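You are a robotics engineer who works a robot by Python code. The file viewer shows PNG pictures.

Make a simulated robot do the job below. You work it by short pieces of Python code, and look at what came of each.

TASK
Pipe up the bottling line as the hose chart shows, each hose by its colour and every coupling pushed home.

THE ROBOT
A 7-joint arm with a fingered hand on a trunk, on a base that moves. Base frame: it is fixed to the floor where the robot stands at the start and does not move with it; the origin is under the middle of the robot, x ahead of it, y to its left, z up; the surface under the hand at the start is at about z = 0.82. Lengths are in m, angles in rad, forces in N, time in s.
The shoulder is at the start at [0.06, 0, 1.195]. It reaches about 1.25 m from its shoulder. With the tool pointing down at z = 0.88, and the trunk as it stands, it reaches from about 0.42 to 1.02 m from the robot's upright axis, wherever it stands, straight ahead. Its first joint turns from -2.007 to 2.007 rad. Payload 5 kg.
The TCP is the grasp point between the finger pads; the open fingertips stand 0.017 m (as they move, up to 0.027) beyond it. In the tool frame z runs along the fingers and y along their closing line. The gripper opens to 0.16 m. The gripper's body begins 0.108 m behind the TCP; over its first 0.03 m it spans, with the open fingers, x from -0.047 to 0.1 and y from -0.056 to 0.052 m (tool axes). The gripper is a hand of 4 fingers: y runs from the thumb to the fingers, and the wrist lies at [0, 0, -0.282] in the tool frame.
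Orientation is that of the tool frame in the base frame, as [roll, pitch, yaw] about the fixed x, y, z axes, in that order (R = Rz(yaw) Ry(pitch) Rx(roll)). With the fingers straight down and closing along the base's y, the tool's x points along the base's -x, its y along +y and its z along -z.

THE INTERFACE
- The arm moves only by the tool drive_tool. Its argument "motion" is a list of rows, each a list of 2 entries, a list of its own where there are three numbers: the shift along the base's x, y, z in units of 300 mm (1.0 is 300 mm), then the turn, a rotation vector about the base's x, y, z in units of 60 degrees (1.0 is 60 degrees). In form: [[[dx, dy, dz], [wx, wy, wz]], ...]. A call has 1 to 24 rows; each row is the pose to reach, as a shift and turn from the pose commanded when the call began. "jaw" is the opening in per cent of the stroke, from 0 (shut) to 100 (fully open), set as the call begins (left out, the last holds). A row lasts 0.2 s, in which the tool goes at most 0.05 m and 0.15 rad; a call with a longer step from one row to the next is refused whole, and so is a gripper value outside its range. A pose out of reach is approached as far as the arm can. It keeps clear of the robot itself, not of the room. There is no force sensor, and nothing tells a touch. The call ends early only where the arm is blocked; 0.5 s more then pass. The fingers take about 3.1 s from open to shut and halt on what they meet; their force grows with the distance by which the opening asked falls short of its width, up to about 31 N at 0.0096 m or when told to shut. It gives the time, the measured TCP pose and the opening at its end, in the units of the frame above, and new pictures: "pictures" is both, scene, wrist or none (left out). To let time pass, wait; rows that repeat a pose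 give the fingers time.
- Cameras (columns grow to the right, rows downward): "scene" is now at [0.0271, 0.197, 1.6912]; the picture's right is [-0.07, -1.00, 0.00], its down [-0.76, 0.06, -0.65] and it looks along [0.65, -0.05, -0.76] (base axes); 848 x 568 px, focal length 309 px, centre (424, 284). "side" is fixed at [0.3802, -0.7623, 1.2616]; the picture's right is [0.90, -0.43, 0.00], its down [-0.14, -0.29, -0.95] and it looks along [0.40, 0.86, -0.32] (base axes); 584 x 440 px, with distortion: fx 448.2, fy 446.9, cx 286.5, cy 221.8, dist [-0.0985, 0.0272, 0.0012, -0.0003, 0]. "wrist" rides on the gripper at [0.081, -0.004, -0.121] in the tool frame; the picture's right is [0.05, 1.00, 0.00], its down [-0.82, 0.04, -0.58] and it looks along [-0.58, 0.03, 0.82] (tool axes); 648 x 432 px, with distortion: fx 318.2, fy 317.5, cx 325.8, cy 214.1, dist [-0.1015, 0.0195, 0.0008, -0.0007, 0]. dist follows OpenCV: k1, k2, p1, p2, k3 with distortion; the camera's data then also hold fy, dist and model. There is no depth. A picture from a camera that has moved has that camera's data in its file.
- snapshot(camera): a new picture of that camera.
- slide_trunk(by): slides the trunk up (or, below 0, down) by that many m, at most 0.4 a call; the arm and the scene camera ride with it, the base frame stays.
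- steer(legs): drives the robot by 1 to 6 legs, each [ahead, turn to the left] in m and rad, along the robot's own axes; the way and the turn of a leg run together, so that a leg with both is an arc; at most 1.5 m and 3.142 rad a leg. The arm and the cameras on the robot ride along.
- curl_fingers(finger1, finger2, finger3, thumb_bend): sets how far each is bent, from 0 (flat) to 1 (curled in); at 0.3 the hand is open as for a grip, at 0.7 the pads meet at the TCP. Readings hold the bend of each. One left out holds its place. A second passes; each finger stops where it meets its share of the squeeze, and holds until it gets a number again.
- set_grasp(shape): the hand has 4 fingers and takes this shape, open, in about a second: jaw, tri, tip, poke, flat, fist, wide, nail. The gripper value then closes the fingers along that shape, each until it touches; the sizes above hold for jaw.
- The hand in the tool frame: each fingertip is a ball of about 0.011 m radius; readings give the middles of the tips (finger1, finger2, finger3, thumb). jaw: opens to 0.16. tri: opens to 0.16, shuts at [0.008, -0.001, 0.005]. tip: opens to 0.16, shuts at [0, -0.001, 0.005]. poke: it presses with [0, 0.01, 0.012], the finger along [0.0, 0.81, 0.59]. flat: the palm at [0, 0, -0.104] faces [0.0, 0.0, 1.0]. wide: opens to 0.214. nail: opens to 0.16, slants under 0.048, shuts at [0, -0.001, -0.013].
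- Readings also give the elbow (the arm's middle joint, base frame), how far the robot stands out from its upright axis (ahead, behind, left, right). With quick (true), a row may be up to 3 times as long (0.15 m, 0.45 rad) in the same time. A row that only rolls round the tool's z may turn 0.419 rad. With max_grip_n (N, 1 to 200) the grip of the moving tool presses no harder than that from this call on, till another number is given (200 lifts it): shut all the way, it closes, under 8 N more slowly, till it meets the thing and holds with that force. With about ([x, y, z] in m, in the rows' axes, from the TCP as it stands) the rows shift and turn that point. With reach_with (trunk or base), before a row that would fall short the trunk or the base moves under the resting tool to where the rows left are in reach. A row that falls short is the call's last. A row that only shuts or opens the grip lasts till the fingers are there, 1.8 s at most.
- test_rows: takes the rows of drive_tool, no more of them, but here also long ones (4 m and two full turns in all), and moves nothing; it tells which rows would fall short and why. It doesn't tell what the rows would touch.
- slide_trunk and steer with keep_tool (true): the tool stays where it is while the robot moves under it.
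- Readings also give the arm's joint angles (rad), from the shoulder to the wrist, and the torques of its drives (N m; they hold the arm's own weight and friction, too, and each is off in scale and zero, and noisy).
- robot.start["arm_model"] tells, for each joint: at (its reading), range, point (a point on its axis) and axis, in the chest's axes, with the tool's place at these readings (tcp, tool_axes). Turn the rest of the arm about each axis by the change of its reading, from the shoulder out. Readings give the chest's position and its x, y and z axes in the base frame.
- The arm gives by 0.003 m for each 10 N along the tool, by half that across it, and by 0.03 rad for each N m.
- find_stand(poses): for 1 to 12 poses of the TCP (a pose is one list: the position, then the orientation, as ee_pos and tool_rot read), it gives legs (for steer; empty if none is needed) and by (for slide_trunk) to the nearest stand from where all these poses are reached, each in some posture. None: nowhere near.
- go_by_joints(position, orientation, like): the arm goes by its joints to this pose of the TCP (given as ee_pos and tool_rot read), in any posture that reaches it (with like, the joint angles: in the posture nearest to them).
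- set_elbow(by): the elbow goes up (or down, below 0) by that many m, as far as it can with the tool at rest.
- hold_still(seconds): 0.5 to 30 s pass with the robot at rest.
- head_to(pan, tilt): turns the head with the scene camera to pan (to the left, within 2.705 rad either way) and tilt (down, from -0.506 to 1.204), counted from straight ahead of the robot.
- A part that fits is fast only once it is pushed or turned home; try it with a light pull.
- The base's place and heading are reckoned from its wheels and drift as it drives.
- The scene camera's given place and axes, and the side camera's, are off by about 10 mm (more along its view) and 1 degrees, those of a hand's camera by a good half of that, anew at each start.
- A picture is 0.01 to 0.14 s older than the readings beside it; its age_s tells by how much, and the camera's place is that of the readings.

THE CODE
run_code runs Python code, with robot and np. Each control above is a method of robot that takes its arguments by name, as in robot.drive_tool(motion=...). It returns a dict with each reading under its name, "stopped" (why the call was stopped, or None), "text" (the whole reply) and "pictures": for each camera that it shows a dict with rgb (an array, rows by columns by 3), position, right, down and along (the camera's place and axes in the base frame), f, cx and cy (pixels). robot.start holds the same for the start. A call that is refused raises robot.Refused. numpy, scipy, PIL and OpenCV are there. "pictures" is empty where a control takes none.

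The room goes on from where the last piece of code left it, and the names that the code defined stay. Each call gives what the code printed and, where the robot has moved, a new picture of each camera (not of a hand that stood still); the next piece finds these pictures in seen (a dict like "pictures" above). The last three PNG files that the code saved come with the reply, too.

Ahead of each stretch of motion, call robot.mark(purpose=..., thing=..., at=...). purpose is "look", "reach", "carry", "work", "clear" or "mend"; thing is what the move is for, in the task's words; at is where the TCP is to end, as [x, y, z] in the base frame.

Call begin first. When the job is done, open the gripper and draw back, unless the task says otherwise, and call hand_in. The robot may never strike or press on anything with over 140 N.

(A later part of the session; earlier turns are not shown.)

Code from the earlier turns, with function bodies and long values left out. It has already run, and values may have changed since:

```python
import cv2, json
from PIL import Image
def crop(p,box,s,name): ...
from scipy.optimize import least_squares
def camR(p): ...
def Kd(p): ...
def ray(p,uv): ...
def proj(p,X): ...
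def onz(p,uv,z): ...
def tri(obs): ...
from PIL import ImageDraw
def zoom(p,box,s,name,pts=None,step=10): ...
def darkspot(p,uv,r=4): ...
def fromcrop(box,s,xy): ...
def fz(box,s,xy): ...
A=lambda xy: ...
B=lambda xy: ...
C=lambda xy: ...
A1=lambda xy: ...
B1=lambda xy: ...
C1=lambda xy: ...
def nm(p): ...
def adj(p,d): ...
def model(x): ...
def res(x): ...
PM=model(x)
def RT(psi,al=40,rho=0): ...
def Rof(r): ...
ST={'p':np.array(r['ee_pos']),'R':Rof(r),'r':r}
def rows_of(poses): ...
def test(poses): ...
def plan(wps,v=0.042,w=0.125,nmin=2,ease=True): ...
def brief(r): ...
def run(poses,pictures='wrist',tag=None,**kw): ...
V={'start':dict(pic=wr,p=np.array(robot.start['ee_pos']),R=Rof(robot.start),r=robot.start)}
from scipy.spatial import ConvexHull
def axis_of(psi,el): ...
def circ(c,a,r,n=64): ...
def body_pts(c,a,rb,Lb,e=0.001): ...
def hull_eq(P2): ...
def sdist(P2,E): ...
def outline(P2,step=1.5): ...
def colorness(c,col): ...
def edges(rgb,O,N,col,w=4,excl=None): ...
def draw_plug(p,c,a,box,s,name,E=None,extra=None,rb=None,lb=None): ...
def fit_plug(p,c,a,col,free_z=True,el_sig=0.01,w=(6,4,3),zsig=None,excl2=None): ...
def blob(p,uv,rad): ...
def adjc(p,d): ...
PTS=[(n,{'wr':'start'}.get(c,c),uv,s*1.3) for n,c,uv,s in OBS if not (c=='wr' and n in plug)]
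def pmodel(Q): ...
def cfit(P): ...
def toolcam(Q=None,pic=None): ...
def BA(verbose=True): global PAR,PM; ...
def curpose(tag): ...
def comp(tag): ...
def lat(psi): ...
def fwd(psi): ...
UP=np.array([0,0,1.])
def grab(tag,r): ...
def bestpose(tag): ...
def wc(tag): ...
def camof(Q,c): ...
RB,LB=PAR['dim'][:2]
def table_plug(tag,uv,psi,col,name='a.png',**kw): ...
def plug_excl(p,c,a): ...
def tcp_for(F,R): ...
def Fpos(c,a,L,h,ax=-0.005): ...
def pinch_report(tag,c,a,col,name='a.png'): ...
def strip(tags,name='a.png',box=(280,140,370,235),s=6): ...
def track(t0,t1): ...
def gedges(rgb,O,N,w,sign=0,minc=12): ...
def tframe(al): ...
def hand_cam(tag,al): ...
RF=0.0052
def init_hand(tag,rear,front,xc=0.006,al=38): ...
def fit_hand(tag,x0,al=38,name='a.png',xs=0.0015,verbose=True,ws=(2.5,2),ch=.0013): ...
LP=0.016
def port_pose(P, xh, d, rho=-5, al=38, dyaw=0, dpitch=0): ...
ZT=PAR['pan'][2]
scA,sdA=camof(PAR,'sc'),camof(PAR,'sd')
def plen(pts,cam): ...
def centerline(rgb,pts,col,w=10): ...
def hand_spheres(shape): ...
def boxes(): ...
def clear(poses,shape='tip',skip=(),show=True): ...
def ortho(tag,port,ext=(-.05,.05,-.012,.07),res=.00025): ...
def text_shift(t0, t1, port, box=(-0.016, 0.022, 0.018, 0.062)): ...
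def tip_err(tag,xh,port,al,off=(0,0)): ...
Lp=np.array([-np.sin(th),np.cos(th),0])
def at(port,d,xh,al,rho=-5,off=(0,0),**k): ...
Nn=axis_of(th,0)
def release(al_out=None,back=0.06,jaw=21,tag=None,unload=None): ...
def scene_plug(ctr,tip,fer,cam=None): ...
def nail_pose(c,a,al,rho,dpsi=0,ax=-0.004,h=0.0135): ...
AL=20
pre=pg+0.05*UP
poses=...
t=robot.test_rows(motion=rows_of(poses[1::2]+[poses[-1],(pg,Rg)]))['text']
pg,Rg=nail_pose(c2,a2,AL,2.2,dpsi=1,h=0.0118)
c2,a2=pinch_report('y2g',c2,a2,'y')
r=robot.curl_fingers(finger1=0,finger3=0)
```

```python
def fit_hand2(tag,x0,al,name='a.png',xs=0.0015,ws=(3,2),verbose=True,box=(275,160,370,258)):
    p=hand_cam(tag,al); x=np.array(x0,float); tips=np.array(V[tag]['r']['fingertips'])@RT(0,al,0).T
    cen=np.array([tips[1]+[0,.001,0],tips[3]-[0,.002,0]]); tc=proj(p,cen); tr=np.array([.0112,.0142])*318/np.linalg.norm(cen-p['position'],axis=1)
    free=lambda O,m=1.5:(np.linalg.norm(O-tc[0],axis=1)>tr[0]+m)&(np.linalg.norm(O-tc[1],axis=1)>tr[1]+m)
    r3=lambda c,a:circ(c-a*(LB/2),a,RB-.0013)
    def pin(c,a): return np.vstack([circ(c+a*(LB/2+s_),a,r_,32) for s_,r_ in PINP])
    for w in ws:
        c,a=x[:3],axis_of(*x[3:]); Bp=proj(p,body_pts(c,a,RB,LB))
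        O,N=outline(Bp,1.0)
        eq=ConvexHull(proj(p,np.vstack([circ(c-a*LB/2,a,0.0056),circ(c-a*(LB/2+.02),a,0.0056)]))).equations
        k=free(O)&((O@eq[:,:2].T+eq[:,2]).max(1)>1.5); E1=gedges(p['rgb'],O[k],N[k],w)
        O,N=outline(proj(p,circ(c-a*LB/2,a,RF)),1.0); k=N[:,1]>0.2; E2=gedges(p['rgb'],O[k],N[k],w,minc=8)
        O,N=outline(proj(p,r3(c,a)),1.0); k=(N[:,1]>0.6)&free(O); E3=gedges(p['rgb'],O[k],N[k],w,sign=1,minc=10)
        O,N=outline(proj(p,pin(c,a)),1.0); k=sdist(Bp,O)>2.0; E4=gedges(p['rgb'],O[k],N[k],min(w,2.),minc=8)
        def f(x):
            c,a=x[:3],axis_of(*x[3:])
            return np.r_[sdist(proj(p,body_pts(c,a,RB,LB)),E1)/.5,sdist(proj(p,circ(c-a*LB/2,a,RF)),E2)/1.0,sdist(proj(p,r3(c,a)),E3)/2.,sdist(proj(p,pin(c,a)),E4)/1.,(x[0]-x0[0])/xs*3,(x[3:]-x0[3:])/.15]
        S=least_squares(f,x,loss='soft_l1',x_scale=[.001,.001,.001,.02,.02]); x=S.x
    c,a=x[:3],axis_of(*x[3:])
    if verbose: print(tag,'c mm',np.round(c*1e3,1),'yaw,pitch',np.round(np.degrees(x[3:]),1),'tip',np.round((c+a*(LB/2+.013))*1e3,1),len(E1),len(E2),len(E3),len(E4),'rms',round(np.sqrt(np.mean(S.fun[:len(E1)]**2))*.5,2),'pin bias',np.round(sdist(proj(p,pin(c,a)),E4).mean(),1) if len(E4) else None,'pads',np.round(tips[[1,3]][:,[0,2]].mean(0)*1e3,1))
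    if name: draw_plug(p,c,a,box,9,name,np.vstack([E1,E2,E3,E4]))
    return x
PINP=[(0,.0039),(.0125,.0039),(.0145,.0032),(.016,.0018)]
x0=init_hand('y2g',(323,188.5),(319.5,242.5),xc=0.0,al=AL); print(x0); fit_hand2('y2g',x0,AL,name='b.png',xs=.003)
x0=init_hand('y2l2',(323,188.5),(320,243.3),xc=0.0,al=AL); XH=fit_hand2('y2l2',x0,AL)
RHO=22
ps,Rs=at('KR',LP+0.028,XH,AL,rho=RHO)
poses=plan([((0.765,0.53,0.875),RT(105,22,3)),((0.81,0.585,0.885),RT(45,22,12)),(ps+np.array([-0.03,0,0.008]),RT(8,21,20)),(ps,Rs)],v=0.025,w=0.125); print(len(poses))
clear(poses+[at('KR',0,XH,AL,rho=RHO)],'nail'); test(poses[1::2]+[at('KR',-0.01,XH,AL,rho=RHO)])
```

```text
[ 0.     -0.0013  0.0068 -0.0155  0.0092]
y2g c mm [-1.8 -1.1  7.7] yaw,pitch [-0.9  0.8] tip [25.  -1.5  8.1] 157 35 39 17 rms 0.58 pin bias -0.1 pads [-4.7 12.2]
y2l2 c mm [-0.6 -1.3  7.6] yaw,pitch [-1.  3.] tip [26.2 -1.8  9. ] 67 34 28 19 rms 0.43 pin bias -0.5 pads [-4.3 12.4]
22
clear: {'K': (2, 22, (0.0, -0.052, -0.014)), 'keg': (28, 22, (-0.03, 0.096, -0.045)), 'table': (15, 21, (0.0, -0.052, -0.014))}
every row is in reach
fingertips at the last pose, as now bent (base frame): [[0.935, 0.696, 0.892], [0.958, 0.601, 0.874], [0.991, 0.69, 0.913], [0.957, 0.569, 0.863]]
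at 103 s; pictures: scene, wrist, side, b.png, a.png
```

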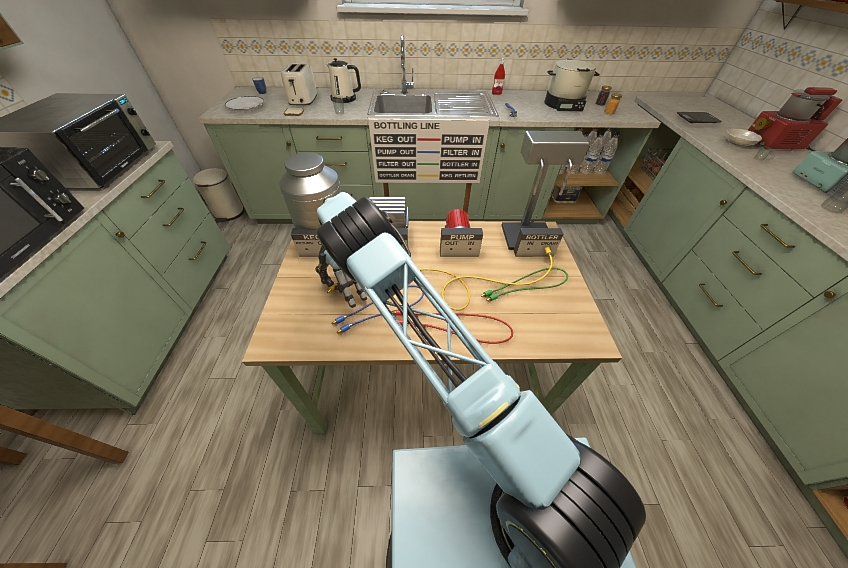

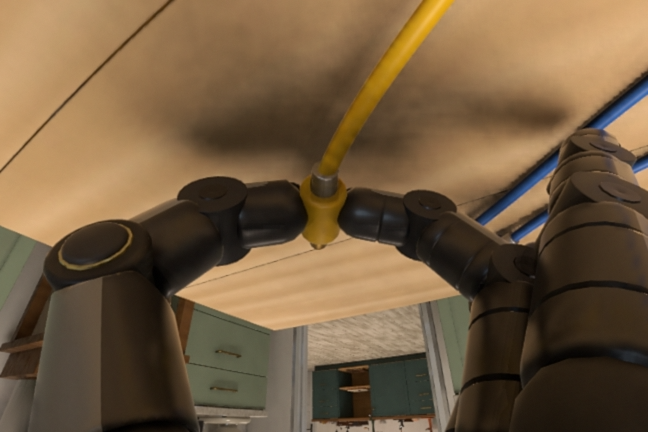

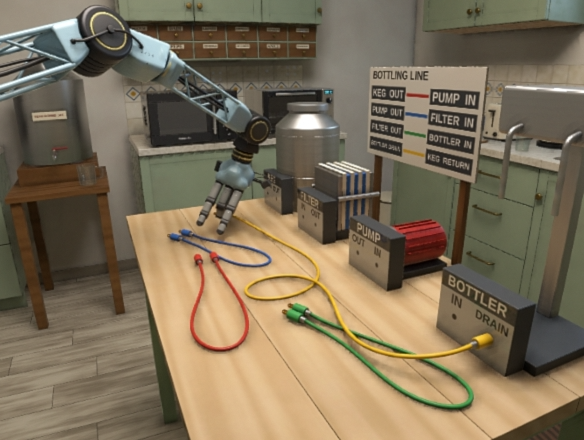

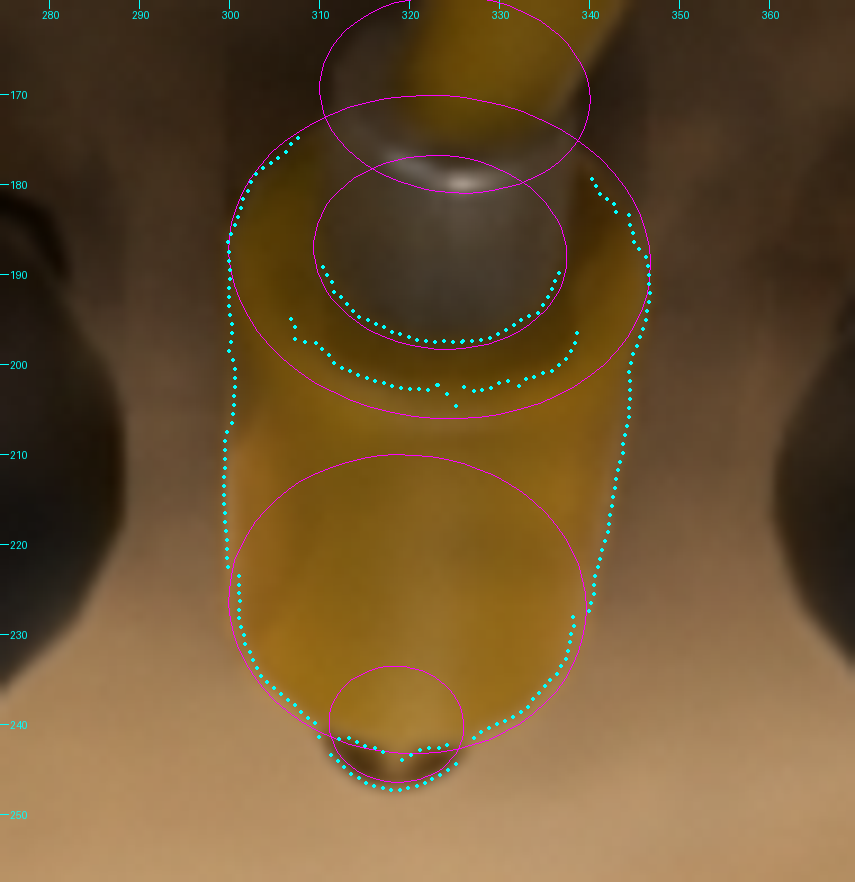

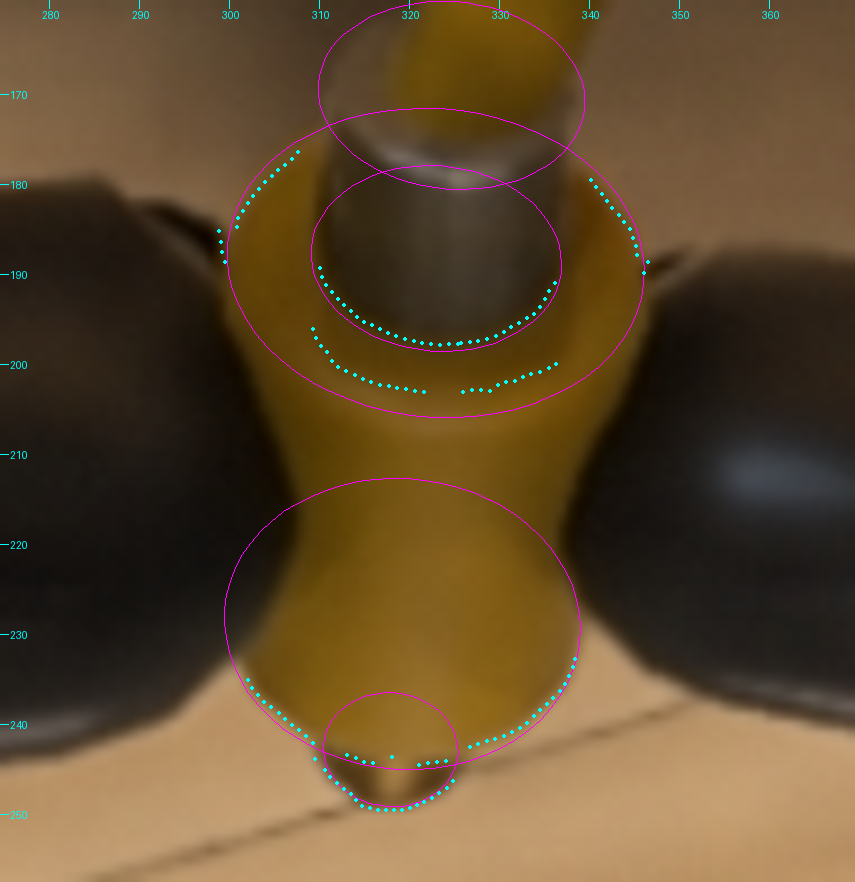

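```python
robot.mark(purpose="carry",thing="yellow hose to KEG RETURN",at=list(map(float,ps)))
r=run(poses,tag='y2s')
XH=fit_hand2('y2s',XH,AL,name='b.png',ws=(5,3,2))
cp=wc('y2s'); zoom(V['y2s']['pic'],(200,130,460,340),5,'a.png',pts=proj(cp,np.array([PM[k] for k in PM if k[0]=='K'])))
```

```text
t 107.9 stopped None pos [0.9064, 0.5951, 0.8598] err mm [-1.4  1.1  1.7] rot err deg [-0.16 -0.01 -0.07] grip 0.1164
  q [-0.853, 1.368, -0.75, 0.845, -1.951, -0.778, 1.702] tau [-2.36, -51.53, -9.54, -10.17, 0.43, 0.65, -0.13] 
  tips [[0.03, 0.1074, -0.0021], [-0.0005, 0.0142, -0.012], [-0.03, 0.1118, -0.0041], [0.0002, -0.0189, -0.0142]] chest [-0.0007, 0.0002, 1.1977] elbow [0.4094, 0.3524, 1.2682]
y2s c mm [-1.3 -1.3  8. ] yaw,pitch [-0.8  4.7] tip [25.4 -1.7 10.2] 76 34 30 22 rms 0.32 pin bias -1.2 pads [-4.3 12.4]
at 108 s; pictures: scene, wrist, side, b.png, a.png
```

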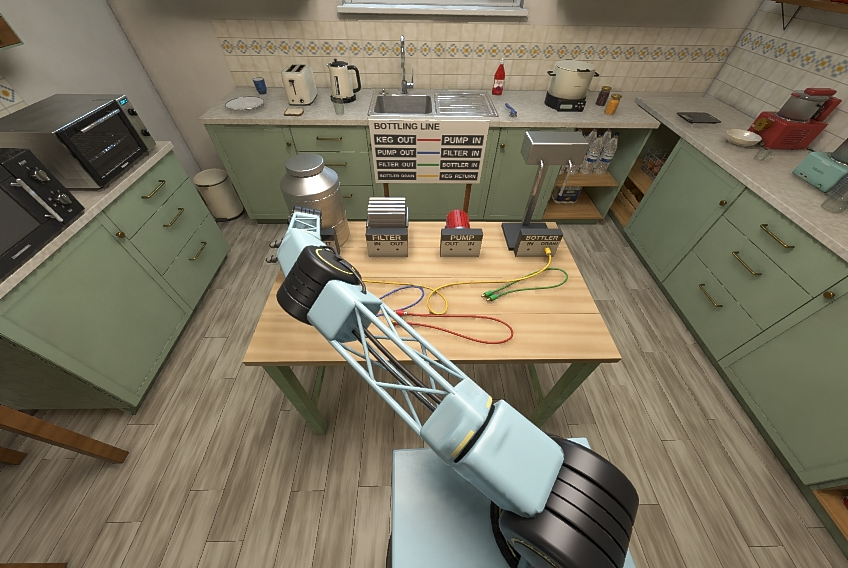

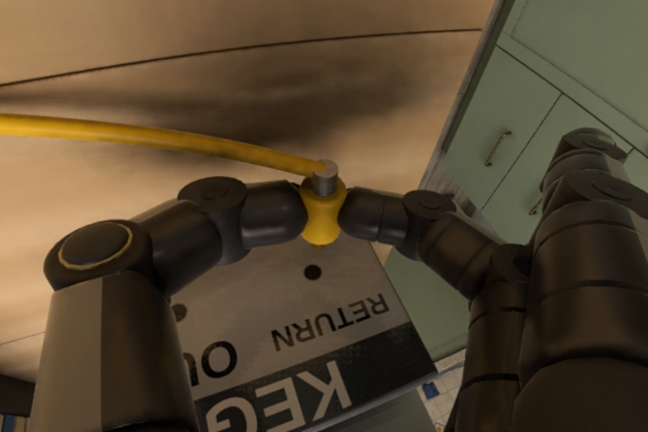

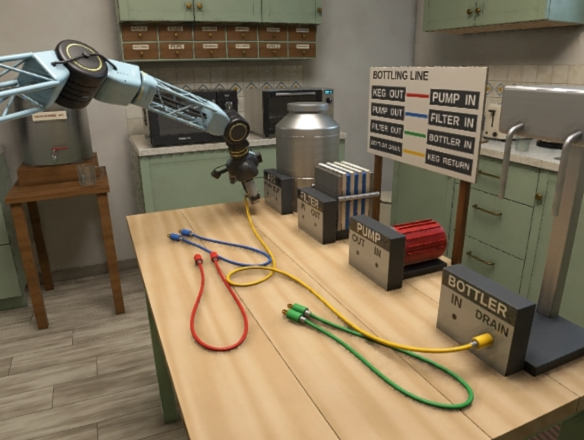

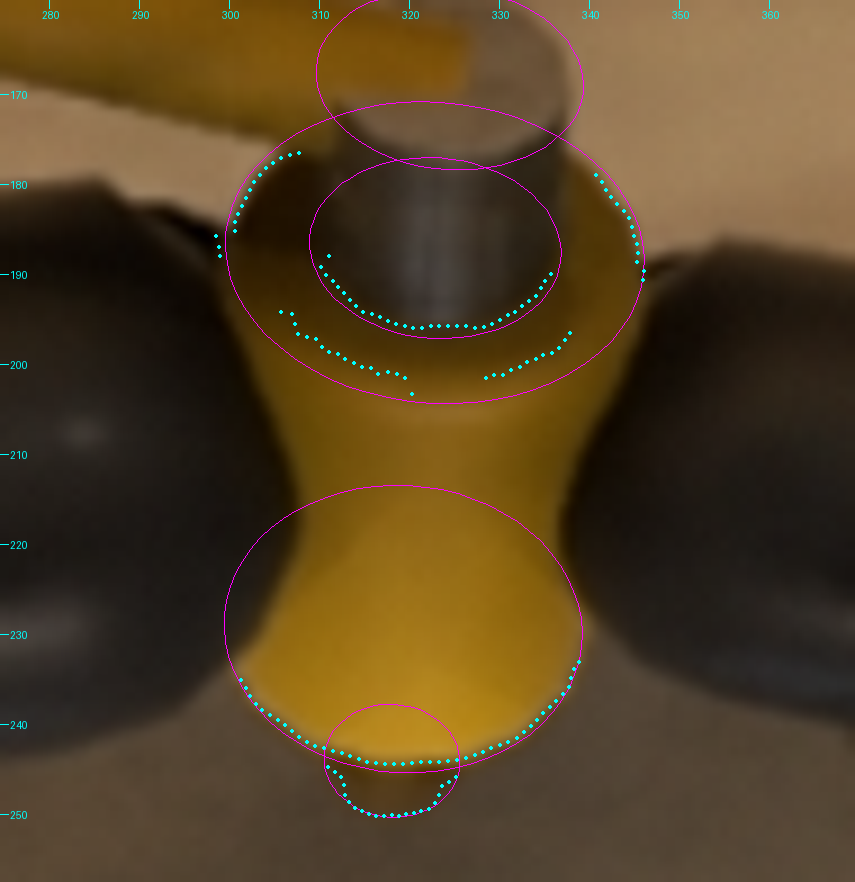

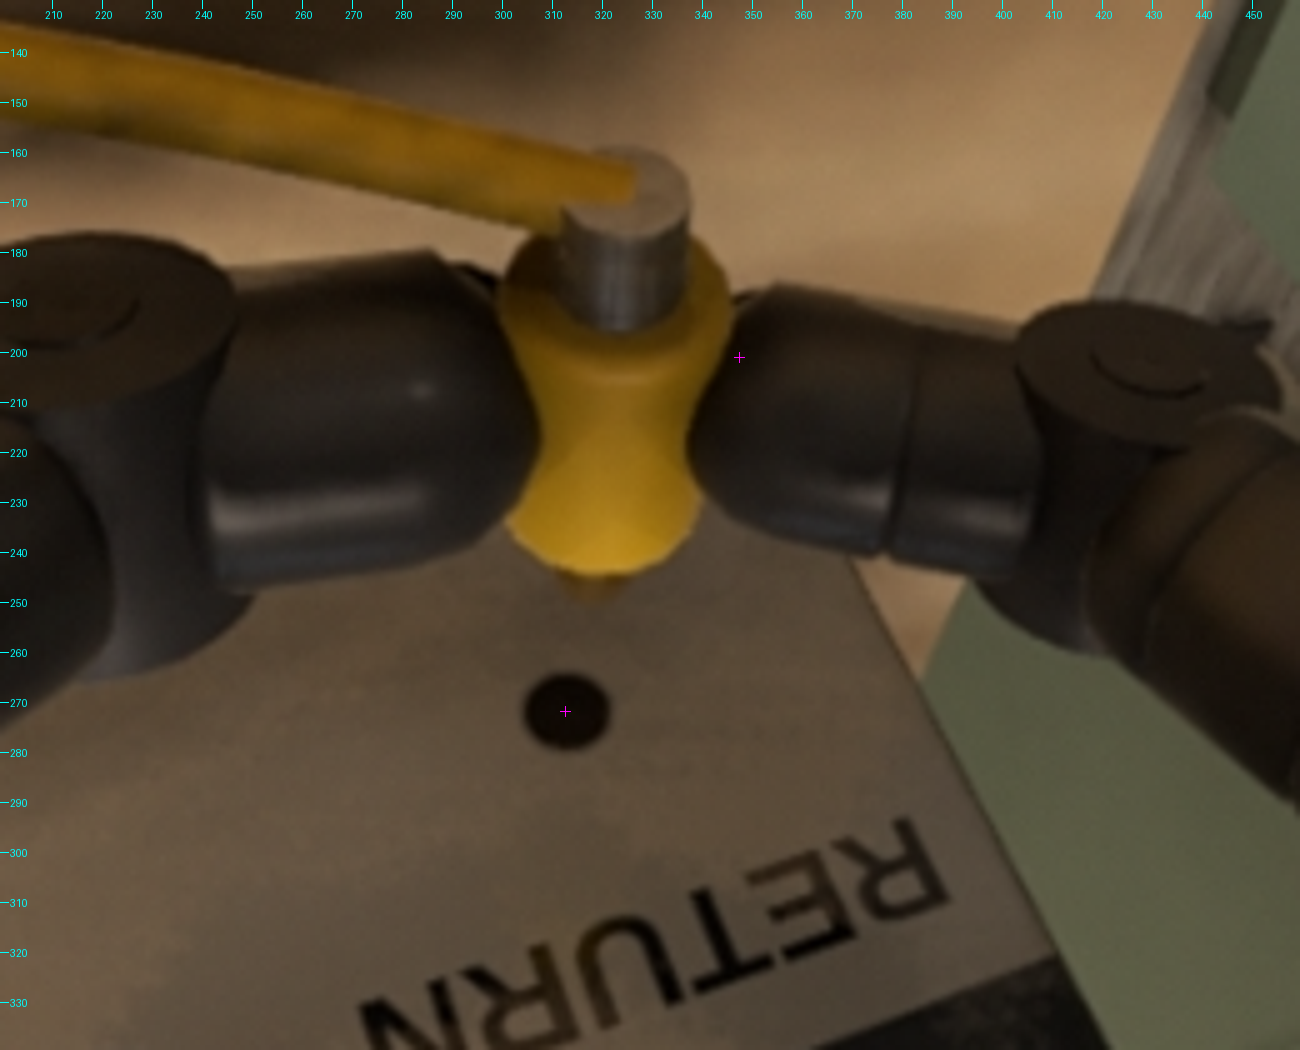

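```python
def hole_off(tag,port,rad=14,add=True):
    cp=wc(tag); uv=proj(cp,PM[port]); c,ax,E=blob(V[tag]['pic'],uv,rad); o,v=ray(cp,c); X=o+v*((PM[port]-o)@Nn)/(v@Nn)
    off=np.array([(X-PM[port])@Lp,(X-PM[port])[2]]); print(port,'hole',c,np.round(ax,1),'off mm',off*1e3)
    if add: PTS.append((port,tag,c,0.3))
    return off
off=hole_off('y2s','KR'); tip_err('y2s',XH,'KR',AL,off)
robot.mark(purpose="work",thing="yellow coupling into KEG RETURN",at=list(map(float,at('KR',0,XH,AL,RHO)[0])))
r=run([at('KR',d,XH,AL,RHO,off=off*0.5) for d in (.035,.026,.020,.0185)],tag='y2i1')
XH=fit_hand2('y2i1',XH,AL,name=None); sh,mx=text_shift('y2s','y2i1','KR',box=(-.028,.025,.02,.06)); print(sh,mx); tip_err('y2i1',XH,'KR',AL,off+sh)
zoom(V['y2i1']['pic'],(270,160,380,290),8,'a.png',pts=proj(wc('y2i1'),PM['KR']+(off+sh)[0]*Lp+(off+sh)[1]*UP))
```

```text
KR hole [312.9206 271.9155] [15.3 17.4] off mm [0.1413 0.1658]
face gap 46.6 mm; tip left 0.5 up 2.6; yaw -0.5 pitch 1.6
t 109.3 stopped None pos [0.9337, 0.5942, 0.8583] err mm [0.  1.1 0.5] rot err deg [-0.17 -0.12  0.05] grip 0.1164
  q [-0.771, 1.445, -0.782, 0.641, -1.983, -0.873, 1.798] tau [-4.85, -51.83, -6.61, -10.97, 0.75, 0.47, -0.31] 
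  tips [[0.03, 0.1074, -0.0021], [0.0003, 0.0143, -0.012], [-0.03, 0.1118, -0.0041], [0.0002, -0.0189, -0.0142]] chest [-0.0006, 0.0, 1.1977] elbow [0.4381, 0.3278, 1.2278]
y2i1 c mm [-1.8 -1.3  8.1] yaw,pitch [-1.   6.5] tip [24.8 -1.7 11.2] 78 34 28 23 rms 0.51 pin bias -0.5 pads [-4.7 12.2]
[ 0.     -0.0008] 0.8710190653800964
face gap 19.4 mm; tip left 0.1 up 2.1; yaw -0.8 pitch 1.8
at 109 s; pictures: scene, wrist, side, a.png
```

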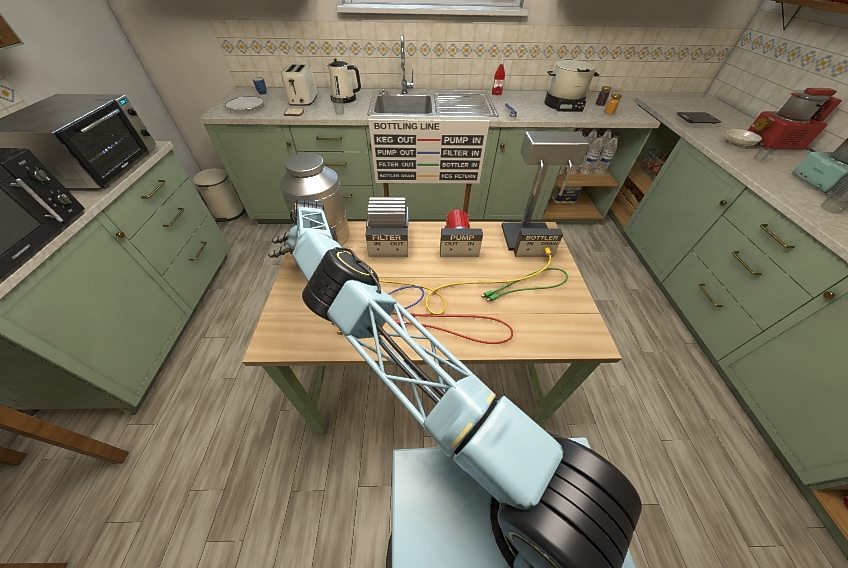

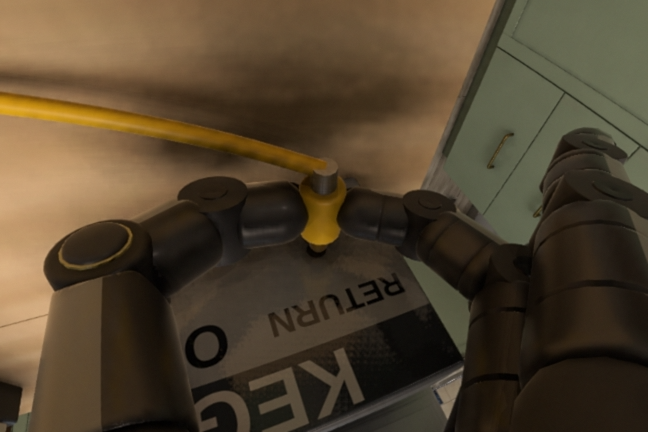

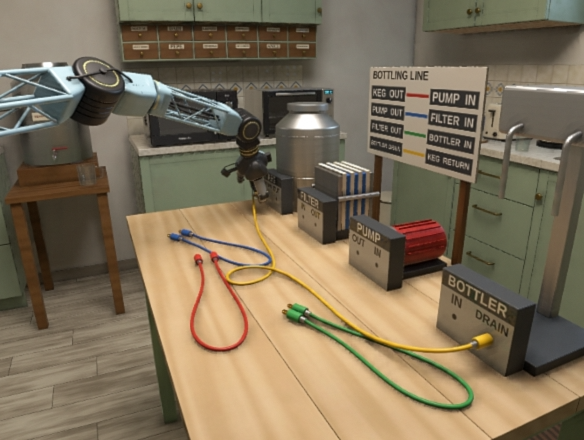

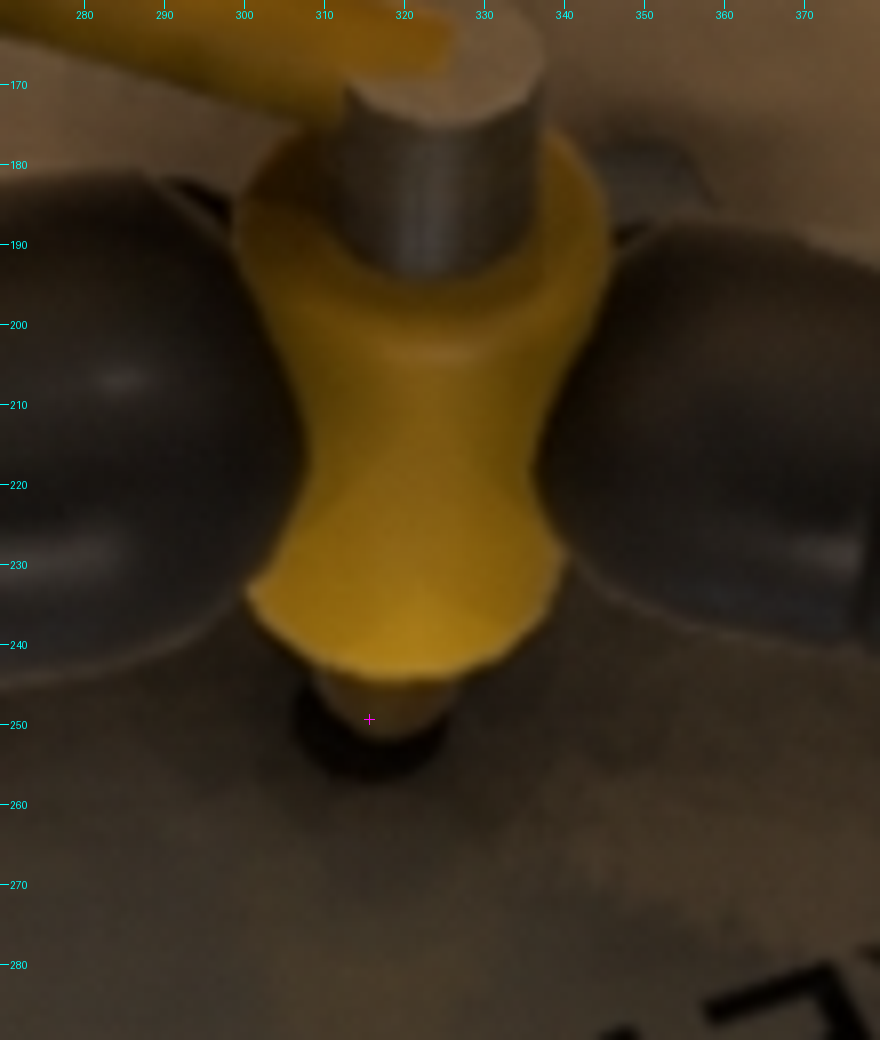

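```python
pc,Rc=bestpose('y2i1'); face,tip=tip_err('y2i1',XH,'KR',AL,off+sh)
p0=ST['p']-0.9*tip[1]*Lp-0.9*tip[2]*UP; R0=ST['R']; gap=-face[0]
poses=[(p0+Nn*d,R0) for d in (0,.004,.009,.014,gap,gap+.004,gap+.0075)]
t=robot.test_rows(motion=rows_of(poses+[(p0+Nn*(gap+.012),R0)]))['text']; print(t[:200])
if t.startswith('every'):
    r=run(poses,tag='y2i2')
    XH2=fit_hand2('y2i2',XH,AL,name='b.png',xs=.003); sh2,mx=text_shift('y2s','y2i2','KR',box=(-.028,.025,.02,.06)); print(sh2,mx); tip_err('y2i2',XH2,'KR',AL,off+sh2)
```

```text
face gap 19.4 mm; tip left 0.1 up 2.1; yaw -0.8 pitch 1.8
every row is in reach
fingertips at the last pose, as now bent (base frame): [[0.938, 0.695, 0.891], [0.962, 0.6, 0.872], [0.995, 0.69, 0.909], [0.96, 0.569, 0.861]]
t 111.8 stopped None pos [0.9521, 0.5938, 0.8568] err mm [-8.5  2.   0.9] rot err deg [-0.14 -0.29  0.01] grip 0.1226
  q [-0.691, 1.531, -0.824, 0.412, -2.012, -0.939, 1.92] tau [7.11, -59.2, -10.44, -11.2, -0.3, 8.23, -0.42] 
  tips [[0.0307, 0.1131, -0.0047], [-0.0012, 0.0131, -0.0124], [-0.0305, 0.1219, -0.012], [0.0, -0.0189, -0.0143]] chest [-0.0032, -0.0001, 1.1983] elbow [0.465, 0.2919, 1.19]
y2i2 c mm [-2.5 -2.4  8.1] yaw,pitch [-1.9  8.4] tip [24.1 -3.3 12.1] 74 32 39 4 rms 0.33 pin bias -0.0 pads [-4.  12.8]
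[ 0.    -0.001] 0.7738355994224548
face gap 1.0 mm; tip left -0.8 up 2.0; yaw -2.4 pitch 3.3
at 112 s; pictures: scene, wrist, side, b.png
```

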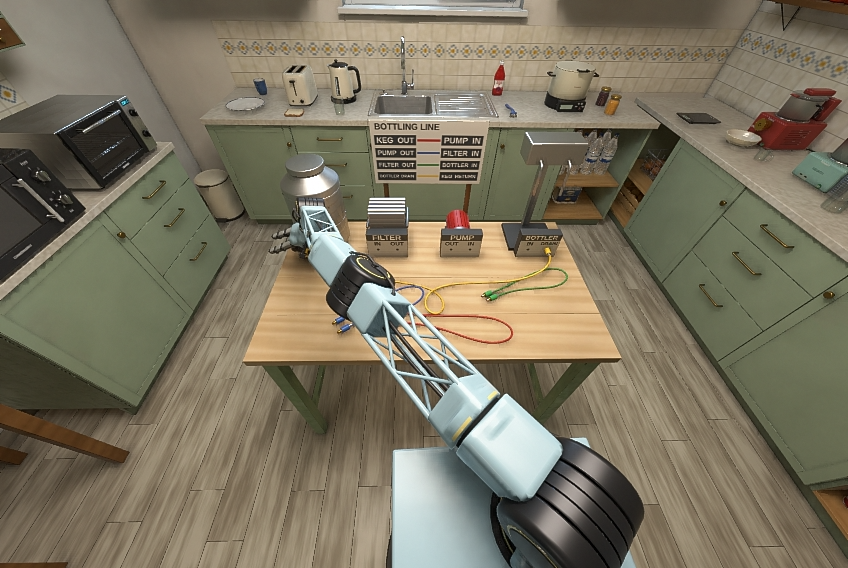

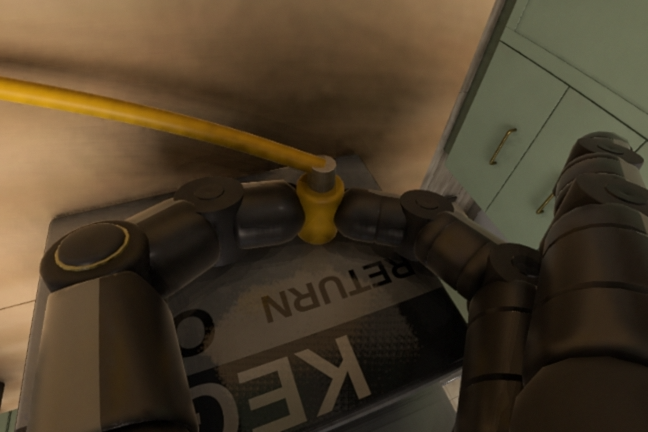

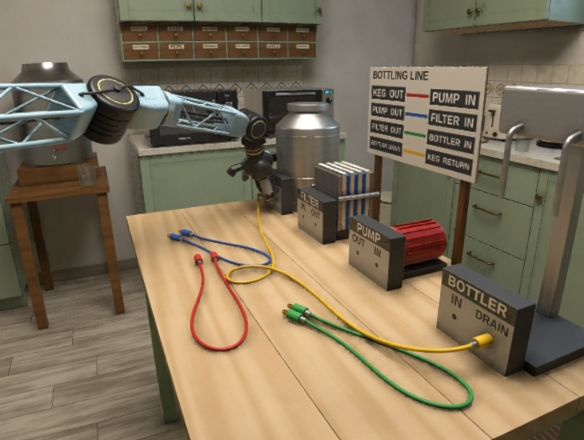

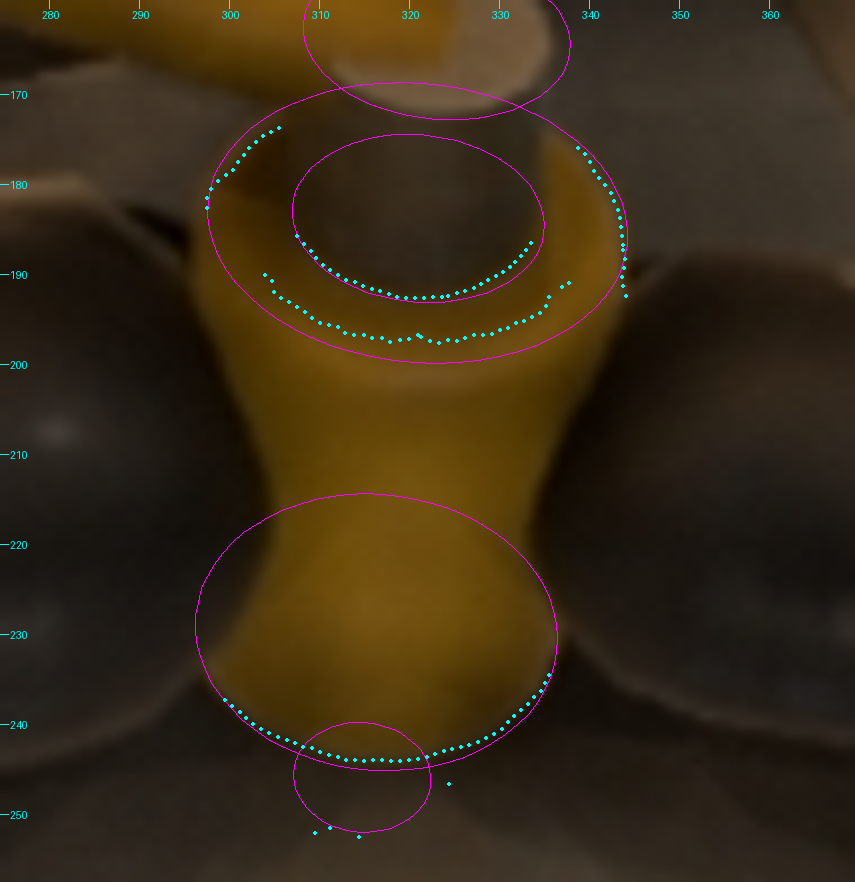

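```python
r=release(tag='kr_rel',back=0.07)
cp=wc('kr_rel')
c=PM['KR']-Nn*LB/2
u,v=proj(cp,c).astype(int); print(u,v)
draw_plug(cp,c,Nn,(u-60,v-50,u+110,v+50),6,'a.png',extra=[circ(PM['KO'],Nn,0.004)])
hole_off('kr_rel','KO',add=False)
zoom(cp,(u-60,v-50,u+110,v+50),6,'b.png')
```

```text
t 112.6 stopped None pos [0.9529, 0.5921, 0.8593] err mm [ 0.9 -0.1  3.4] rot err deg [ 0.02 -0.32  0.11] grip 0.1257
  q [-0.712, 1.506, -0.812, 0.476, -1.998, -0.918, 1.876] tau [-5.67, -48.08, -4.7, -7.97, 0.09, -0.2, -0.24] 
  tips [[0.0295, 0.1166, -0.007], [0.0001, 0.0142, -0.0123], [-0.0301, 0.1247, -0.0152], [0.0, -0.0189, -0.0143]] chest [0.0001, -0.0002, 1.1981] elbow [0.4604, 0.3054, 1.199]
t 115.3 stopped None pos [0.942, 0.579, 0.9224] err mm [ 1.   0.7 -1.2] rot err deg [ 0.09 -0.27  0.07] grip 0.0347
  q [-0.775, 1.363, -0.812, 0.688, -1.979, -0.93, 1.777] tau [-4.54, -53.72, -8.68, -11.4, 0.67, 0.54, -0.3] 
  tips [[0.0301, 0.1252, -0.0143], [0.0003, 0.0271, -0.0123], [-0.03, 0.1236, -0.0141], [0.0006, -0.0302, -0.014]] chest [0.0003, 0.0001, 1.198] elbow [0.4361, 0.3227, 1.2682]
303 133
KO hole [173.5981 177.0369] [17.3 22.2] off mm [-0.1994 -1.0079]
at 115 s; pictures: scene, wrist, side, a.png, b.png
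```

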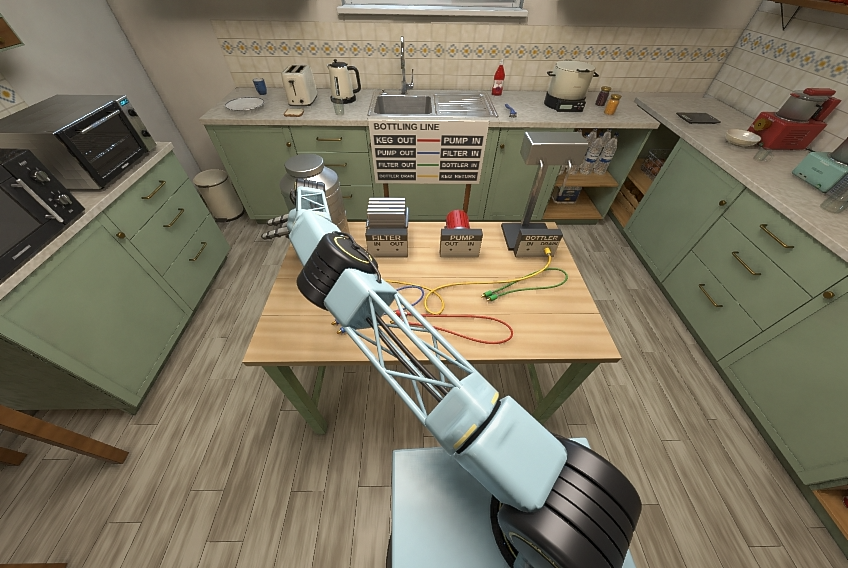

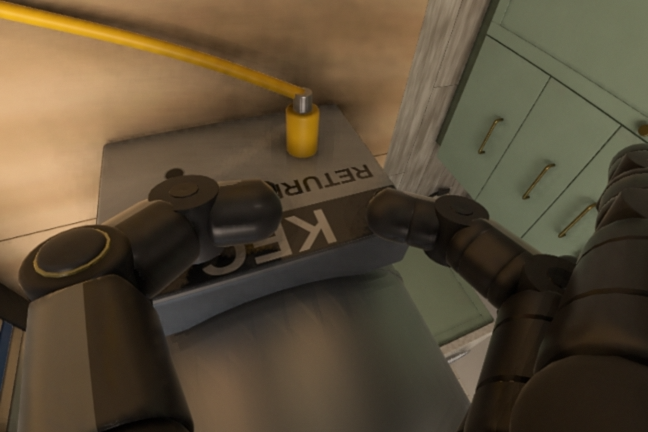

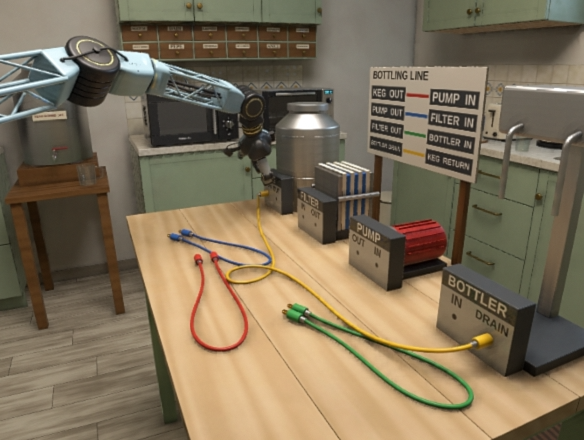

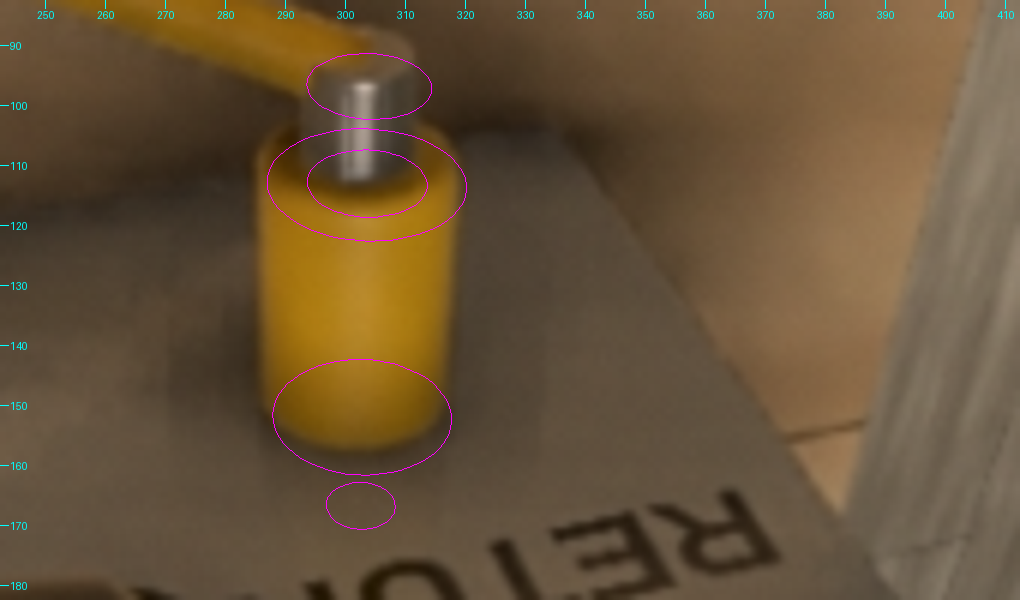

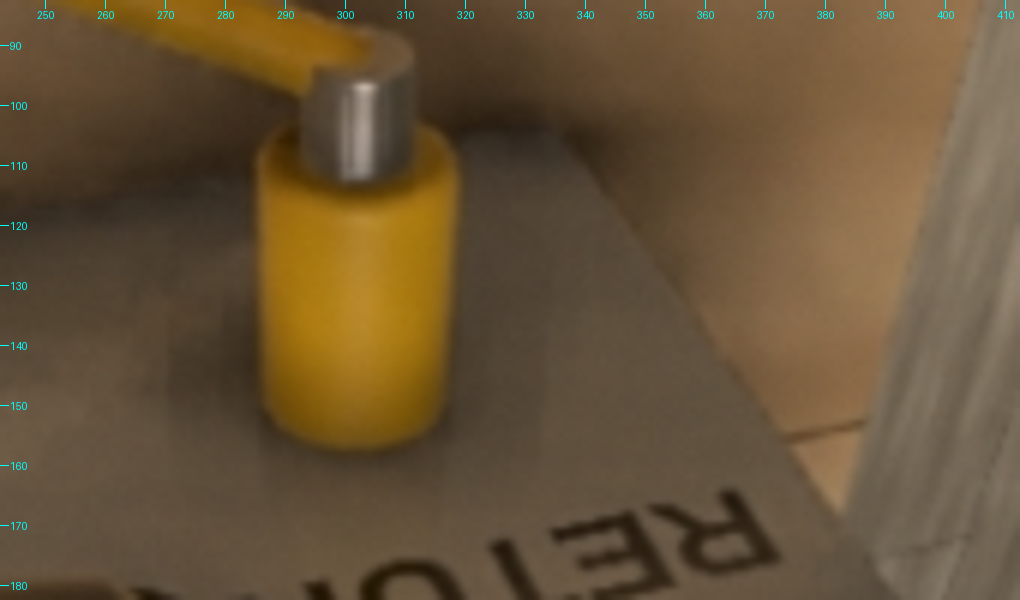

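```python
print(list(V.keys())[-14:])
zoom(cp,(130,130,250,220),8,'a.png',pts=proj(cp,PM['KO']))
```

```text
['y1i1', 'y1i2', 'y1i3', 'y1i4', 'y1r', 'y2pre', 'y2g', 'y2c', 'y2l', 'y2l2', 'y2s', 'y2i1', 'y2i2', 'kr_rel']
at 115 s; pictures: a.png
```

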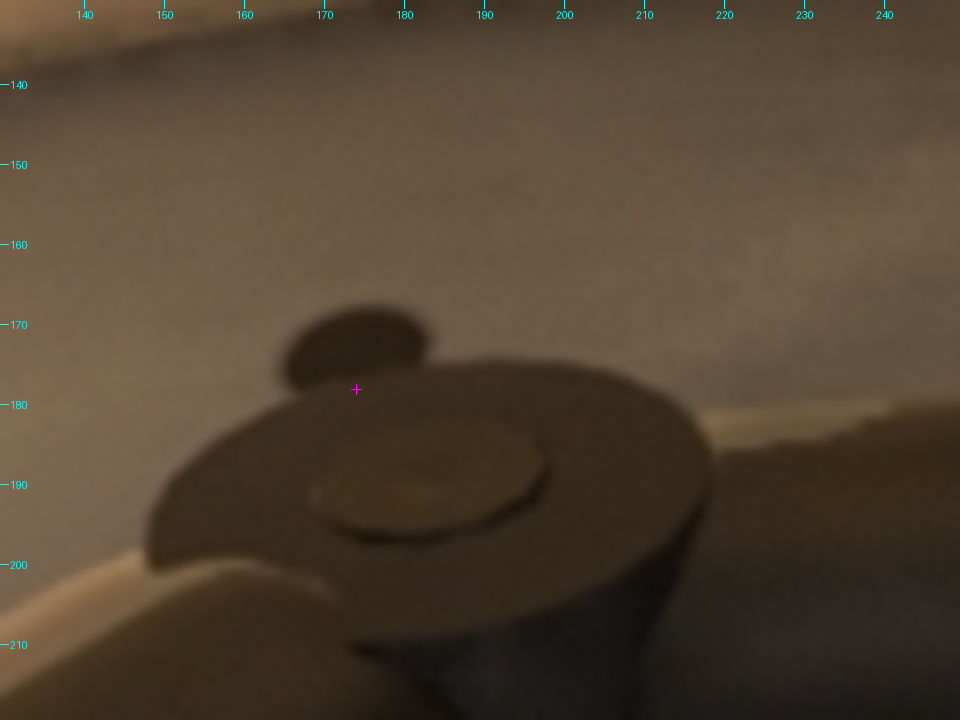

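```python
sc=robot.snapshot(camera='scene')['pictures']['scene']; sd=robot.snapshot(camera='side')['pictures']['side']
print(sc['position'],scA['position'], sc['along'], scA['along'])
scA['rgb']=sc['rgb']; sdA['rgb']=sd['rgb']
zoom(scA,(470,275,530,315),16,'a.png',step=5)
zoom(sdA,(265,285,345,340),12,'b.png',step=5)
zoom(scA,(370,225,590,355),5,'c.png')
```

```text
[0.0278 0.1975 1.6937] [0.0278 0.1957 1.6885] [ 0.6471 -0.0485 -0.7608] [ 0.6611 -0.0546 -0.7483]
at 115 s; pictures: a.png, b.png, c.png
```

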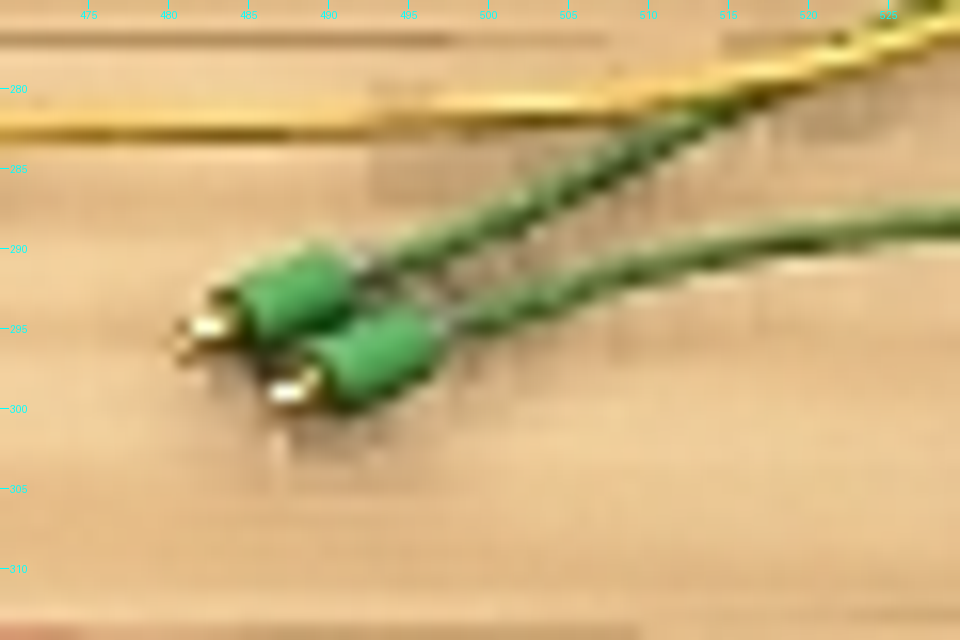

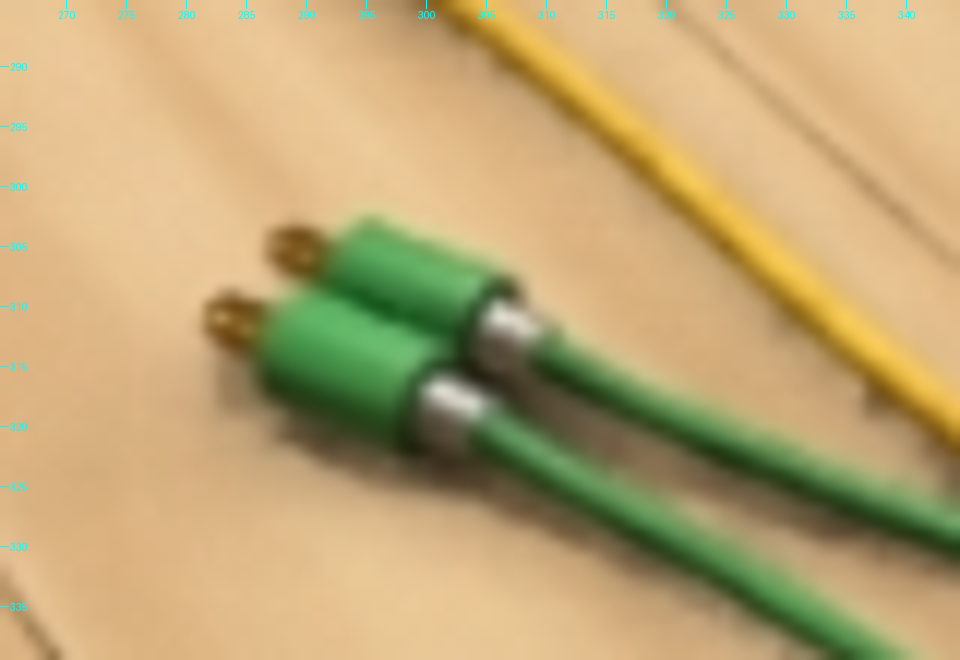

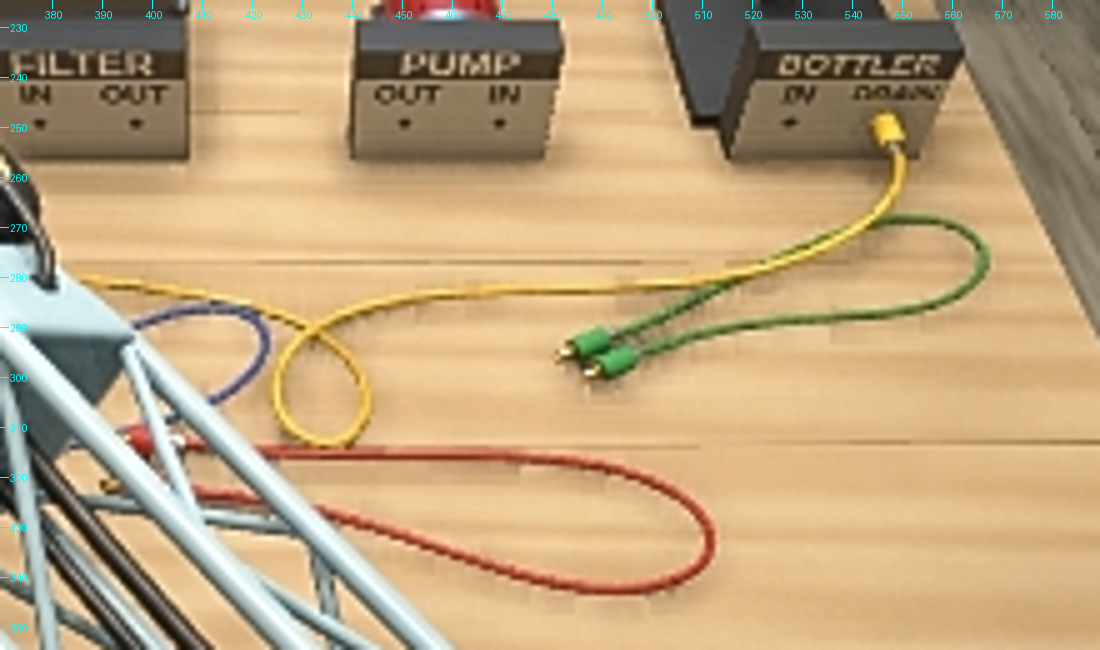

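```python
for nm,(c,t,f),(c2,t2,f2) in [('g1',((487.8,292.8),(481,296),(493,291.3)),((299,308),(287,304.8),(309,312.5))),('g2',((493,296.8),(486,299.5),(498.5,294.8)),((294.3,315),(282,310.7),(304.5,319.2)))]:
    print(nm,scene_plug(c,t,f),scene_plug(c2,t2,f2,sdA))
def topview(cam,ext=(0.44,1.0,-0.5,0.72),res=0.001,z=ZT+0.0035):
    xs=np.arange(ext[1],ext[0],-res); ys=np.arange(ext[3],ext[2],-res); Y,X=np.meshgrid(ys,xs)
    q=proj(cam,np.stack([X.ravel(),Y.ravel(),np.full(X.size,z)],1)).reshape(len(xs),len(ys),2).astype(np.float32)
    im=Image.fromarray(cv2.remap(cam['rgb'],q[...,0],q[...,1],cv2.INTER_CUBIC)); d=ImageDraw.Draw(im)
    for x in np.arange(np.ceil(ext[0]*20)/20,ext[1],.05): d.line([(0,(ext[1]-x)/res),(10,(ext[1]-x)/res)],fill=(0,255,255)); d.text((12,(ext[1]-x)/res-5),'%.2f'%x,fill=(0,255,255))
    for y in np.arange(np.ceil(ext[2]*20)/20,ext[3],.05): d.line([((ext[3]-y)/res,0),((ext[3]-y)/res,10)],fill=(0,255,255)); d.text(((ext[3]-y)/res-12,12),'%.2f'%y,fill=(0,255,255))
    return im
topview(scA).save('a.png'); topview(sdA).save('b.png')
```

```text
g1 (array([ 0.7316, -0.0961,  0.8305]), np.float64(112.34492709414337)) (array([ 0.733 , -0.0927,  0.8305]), np.float64(118.13219773607973))
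g2 (array([ 0.712 , -0.1111,  0.8305]), np.float64(111.19073719445737)) (array([ 0.7134, -0.1116,  0.8305]), np.float64(116.98539889430717))
at 115 s; pictures: a.png, b.png
```

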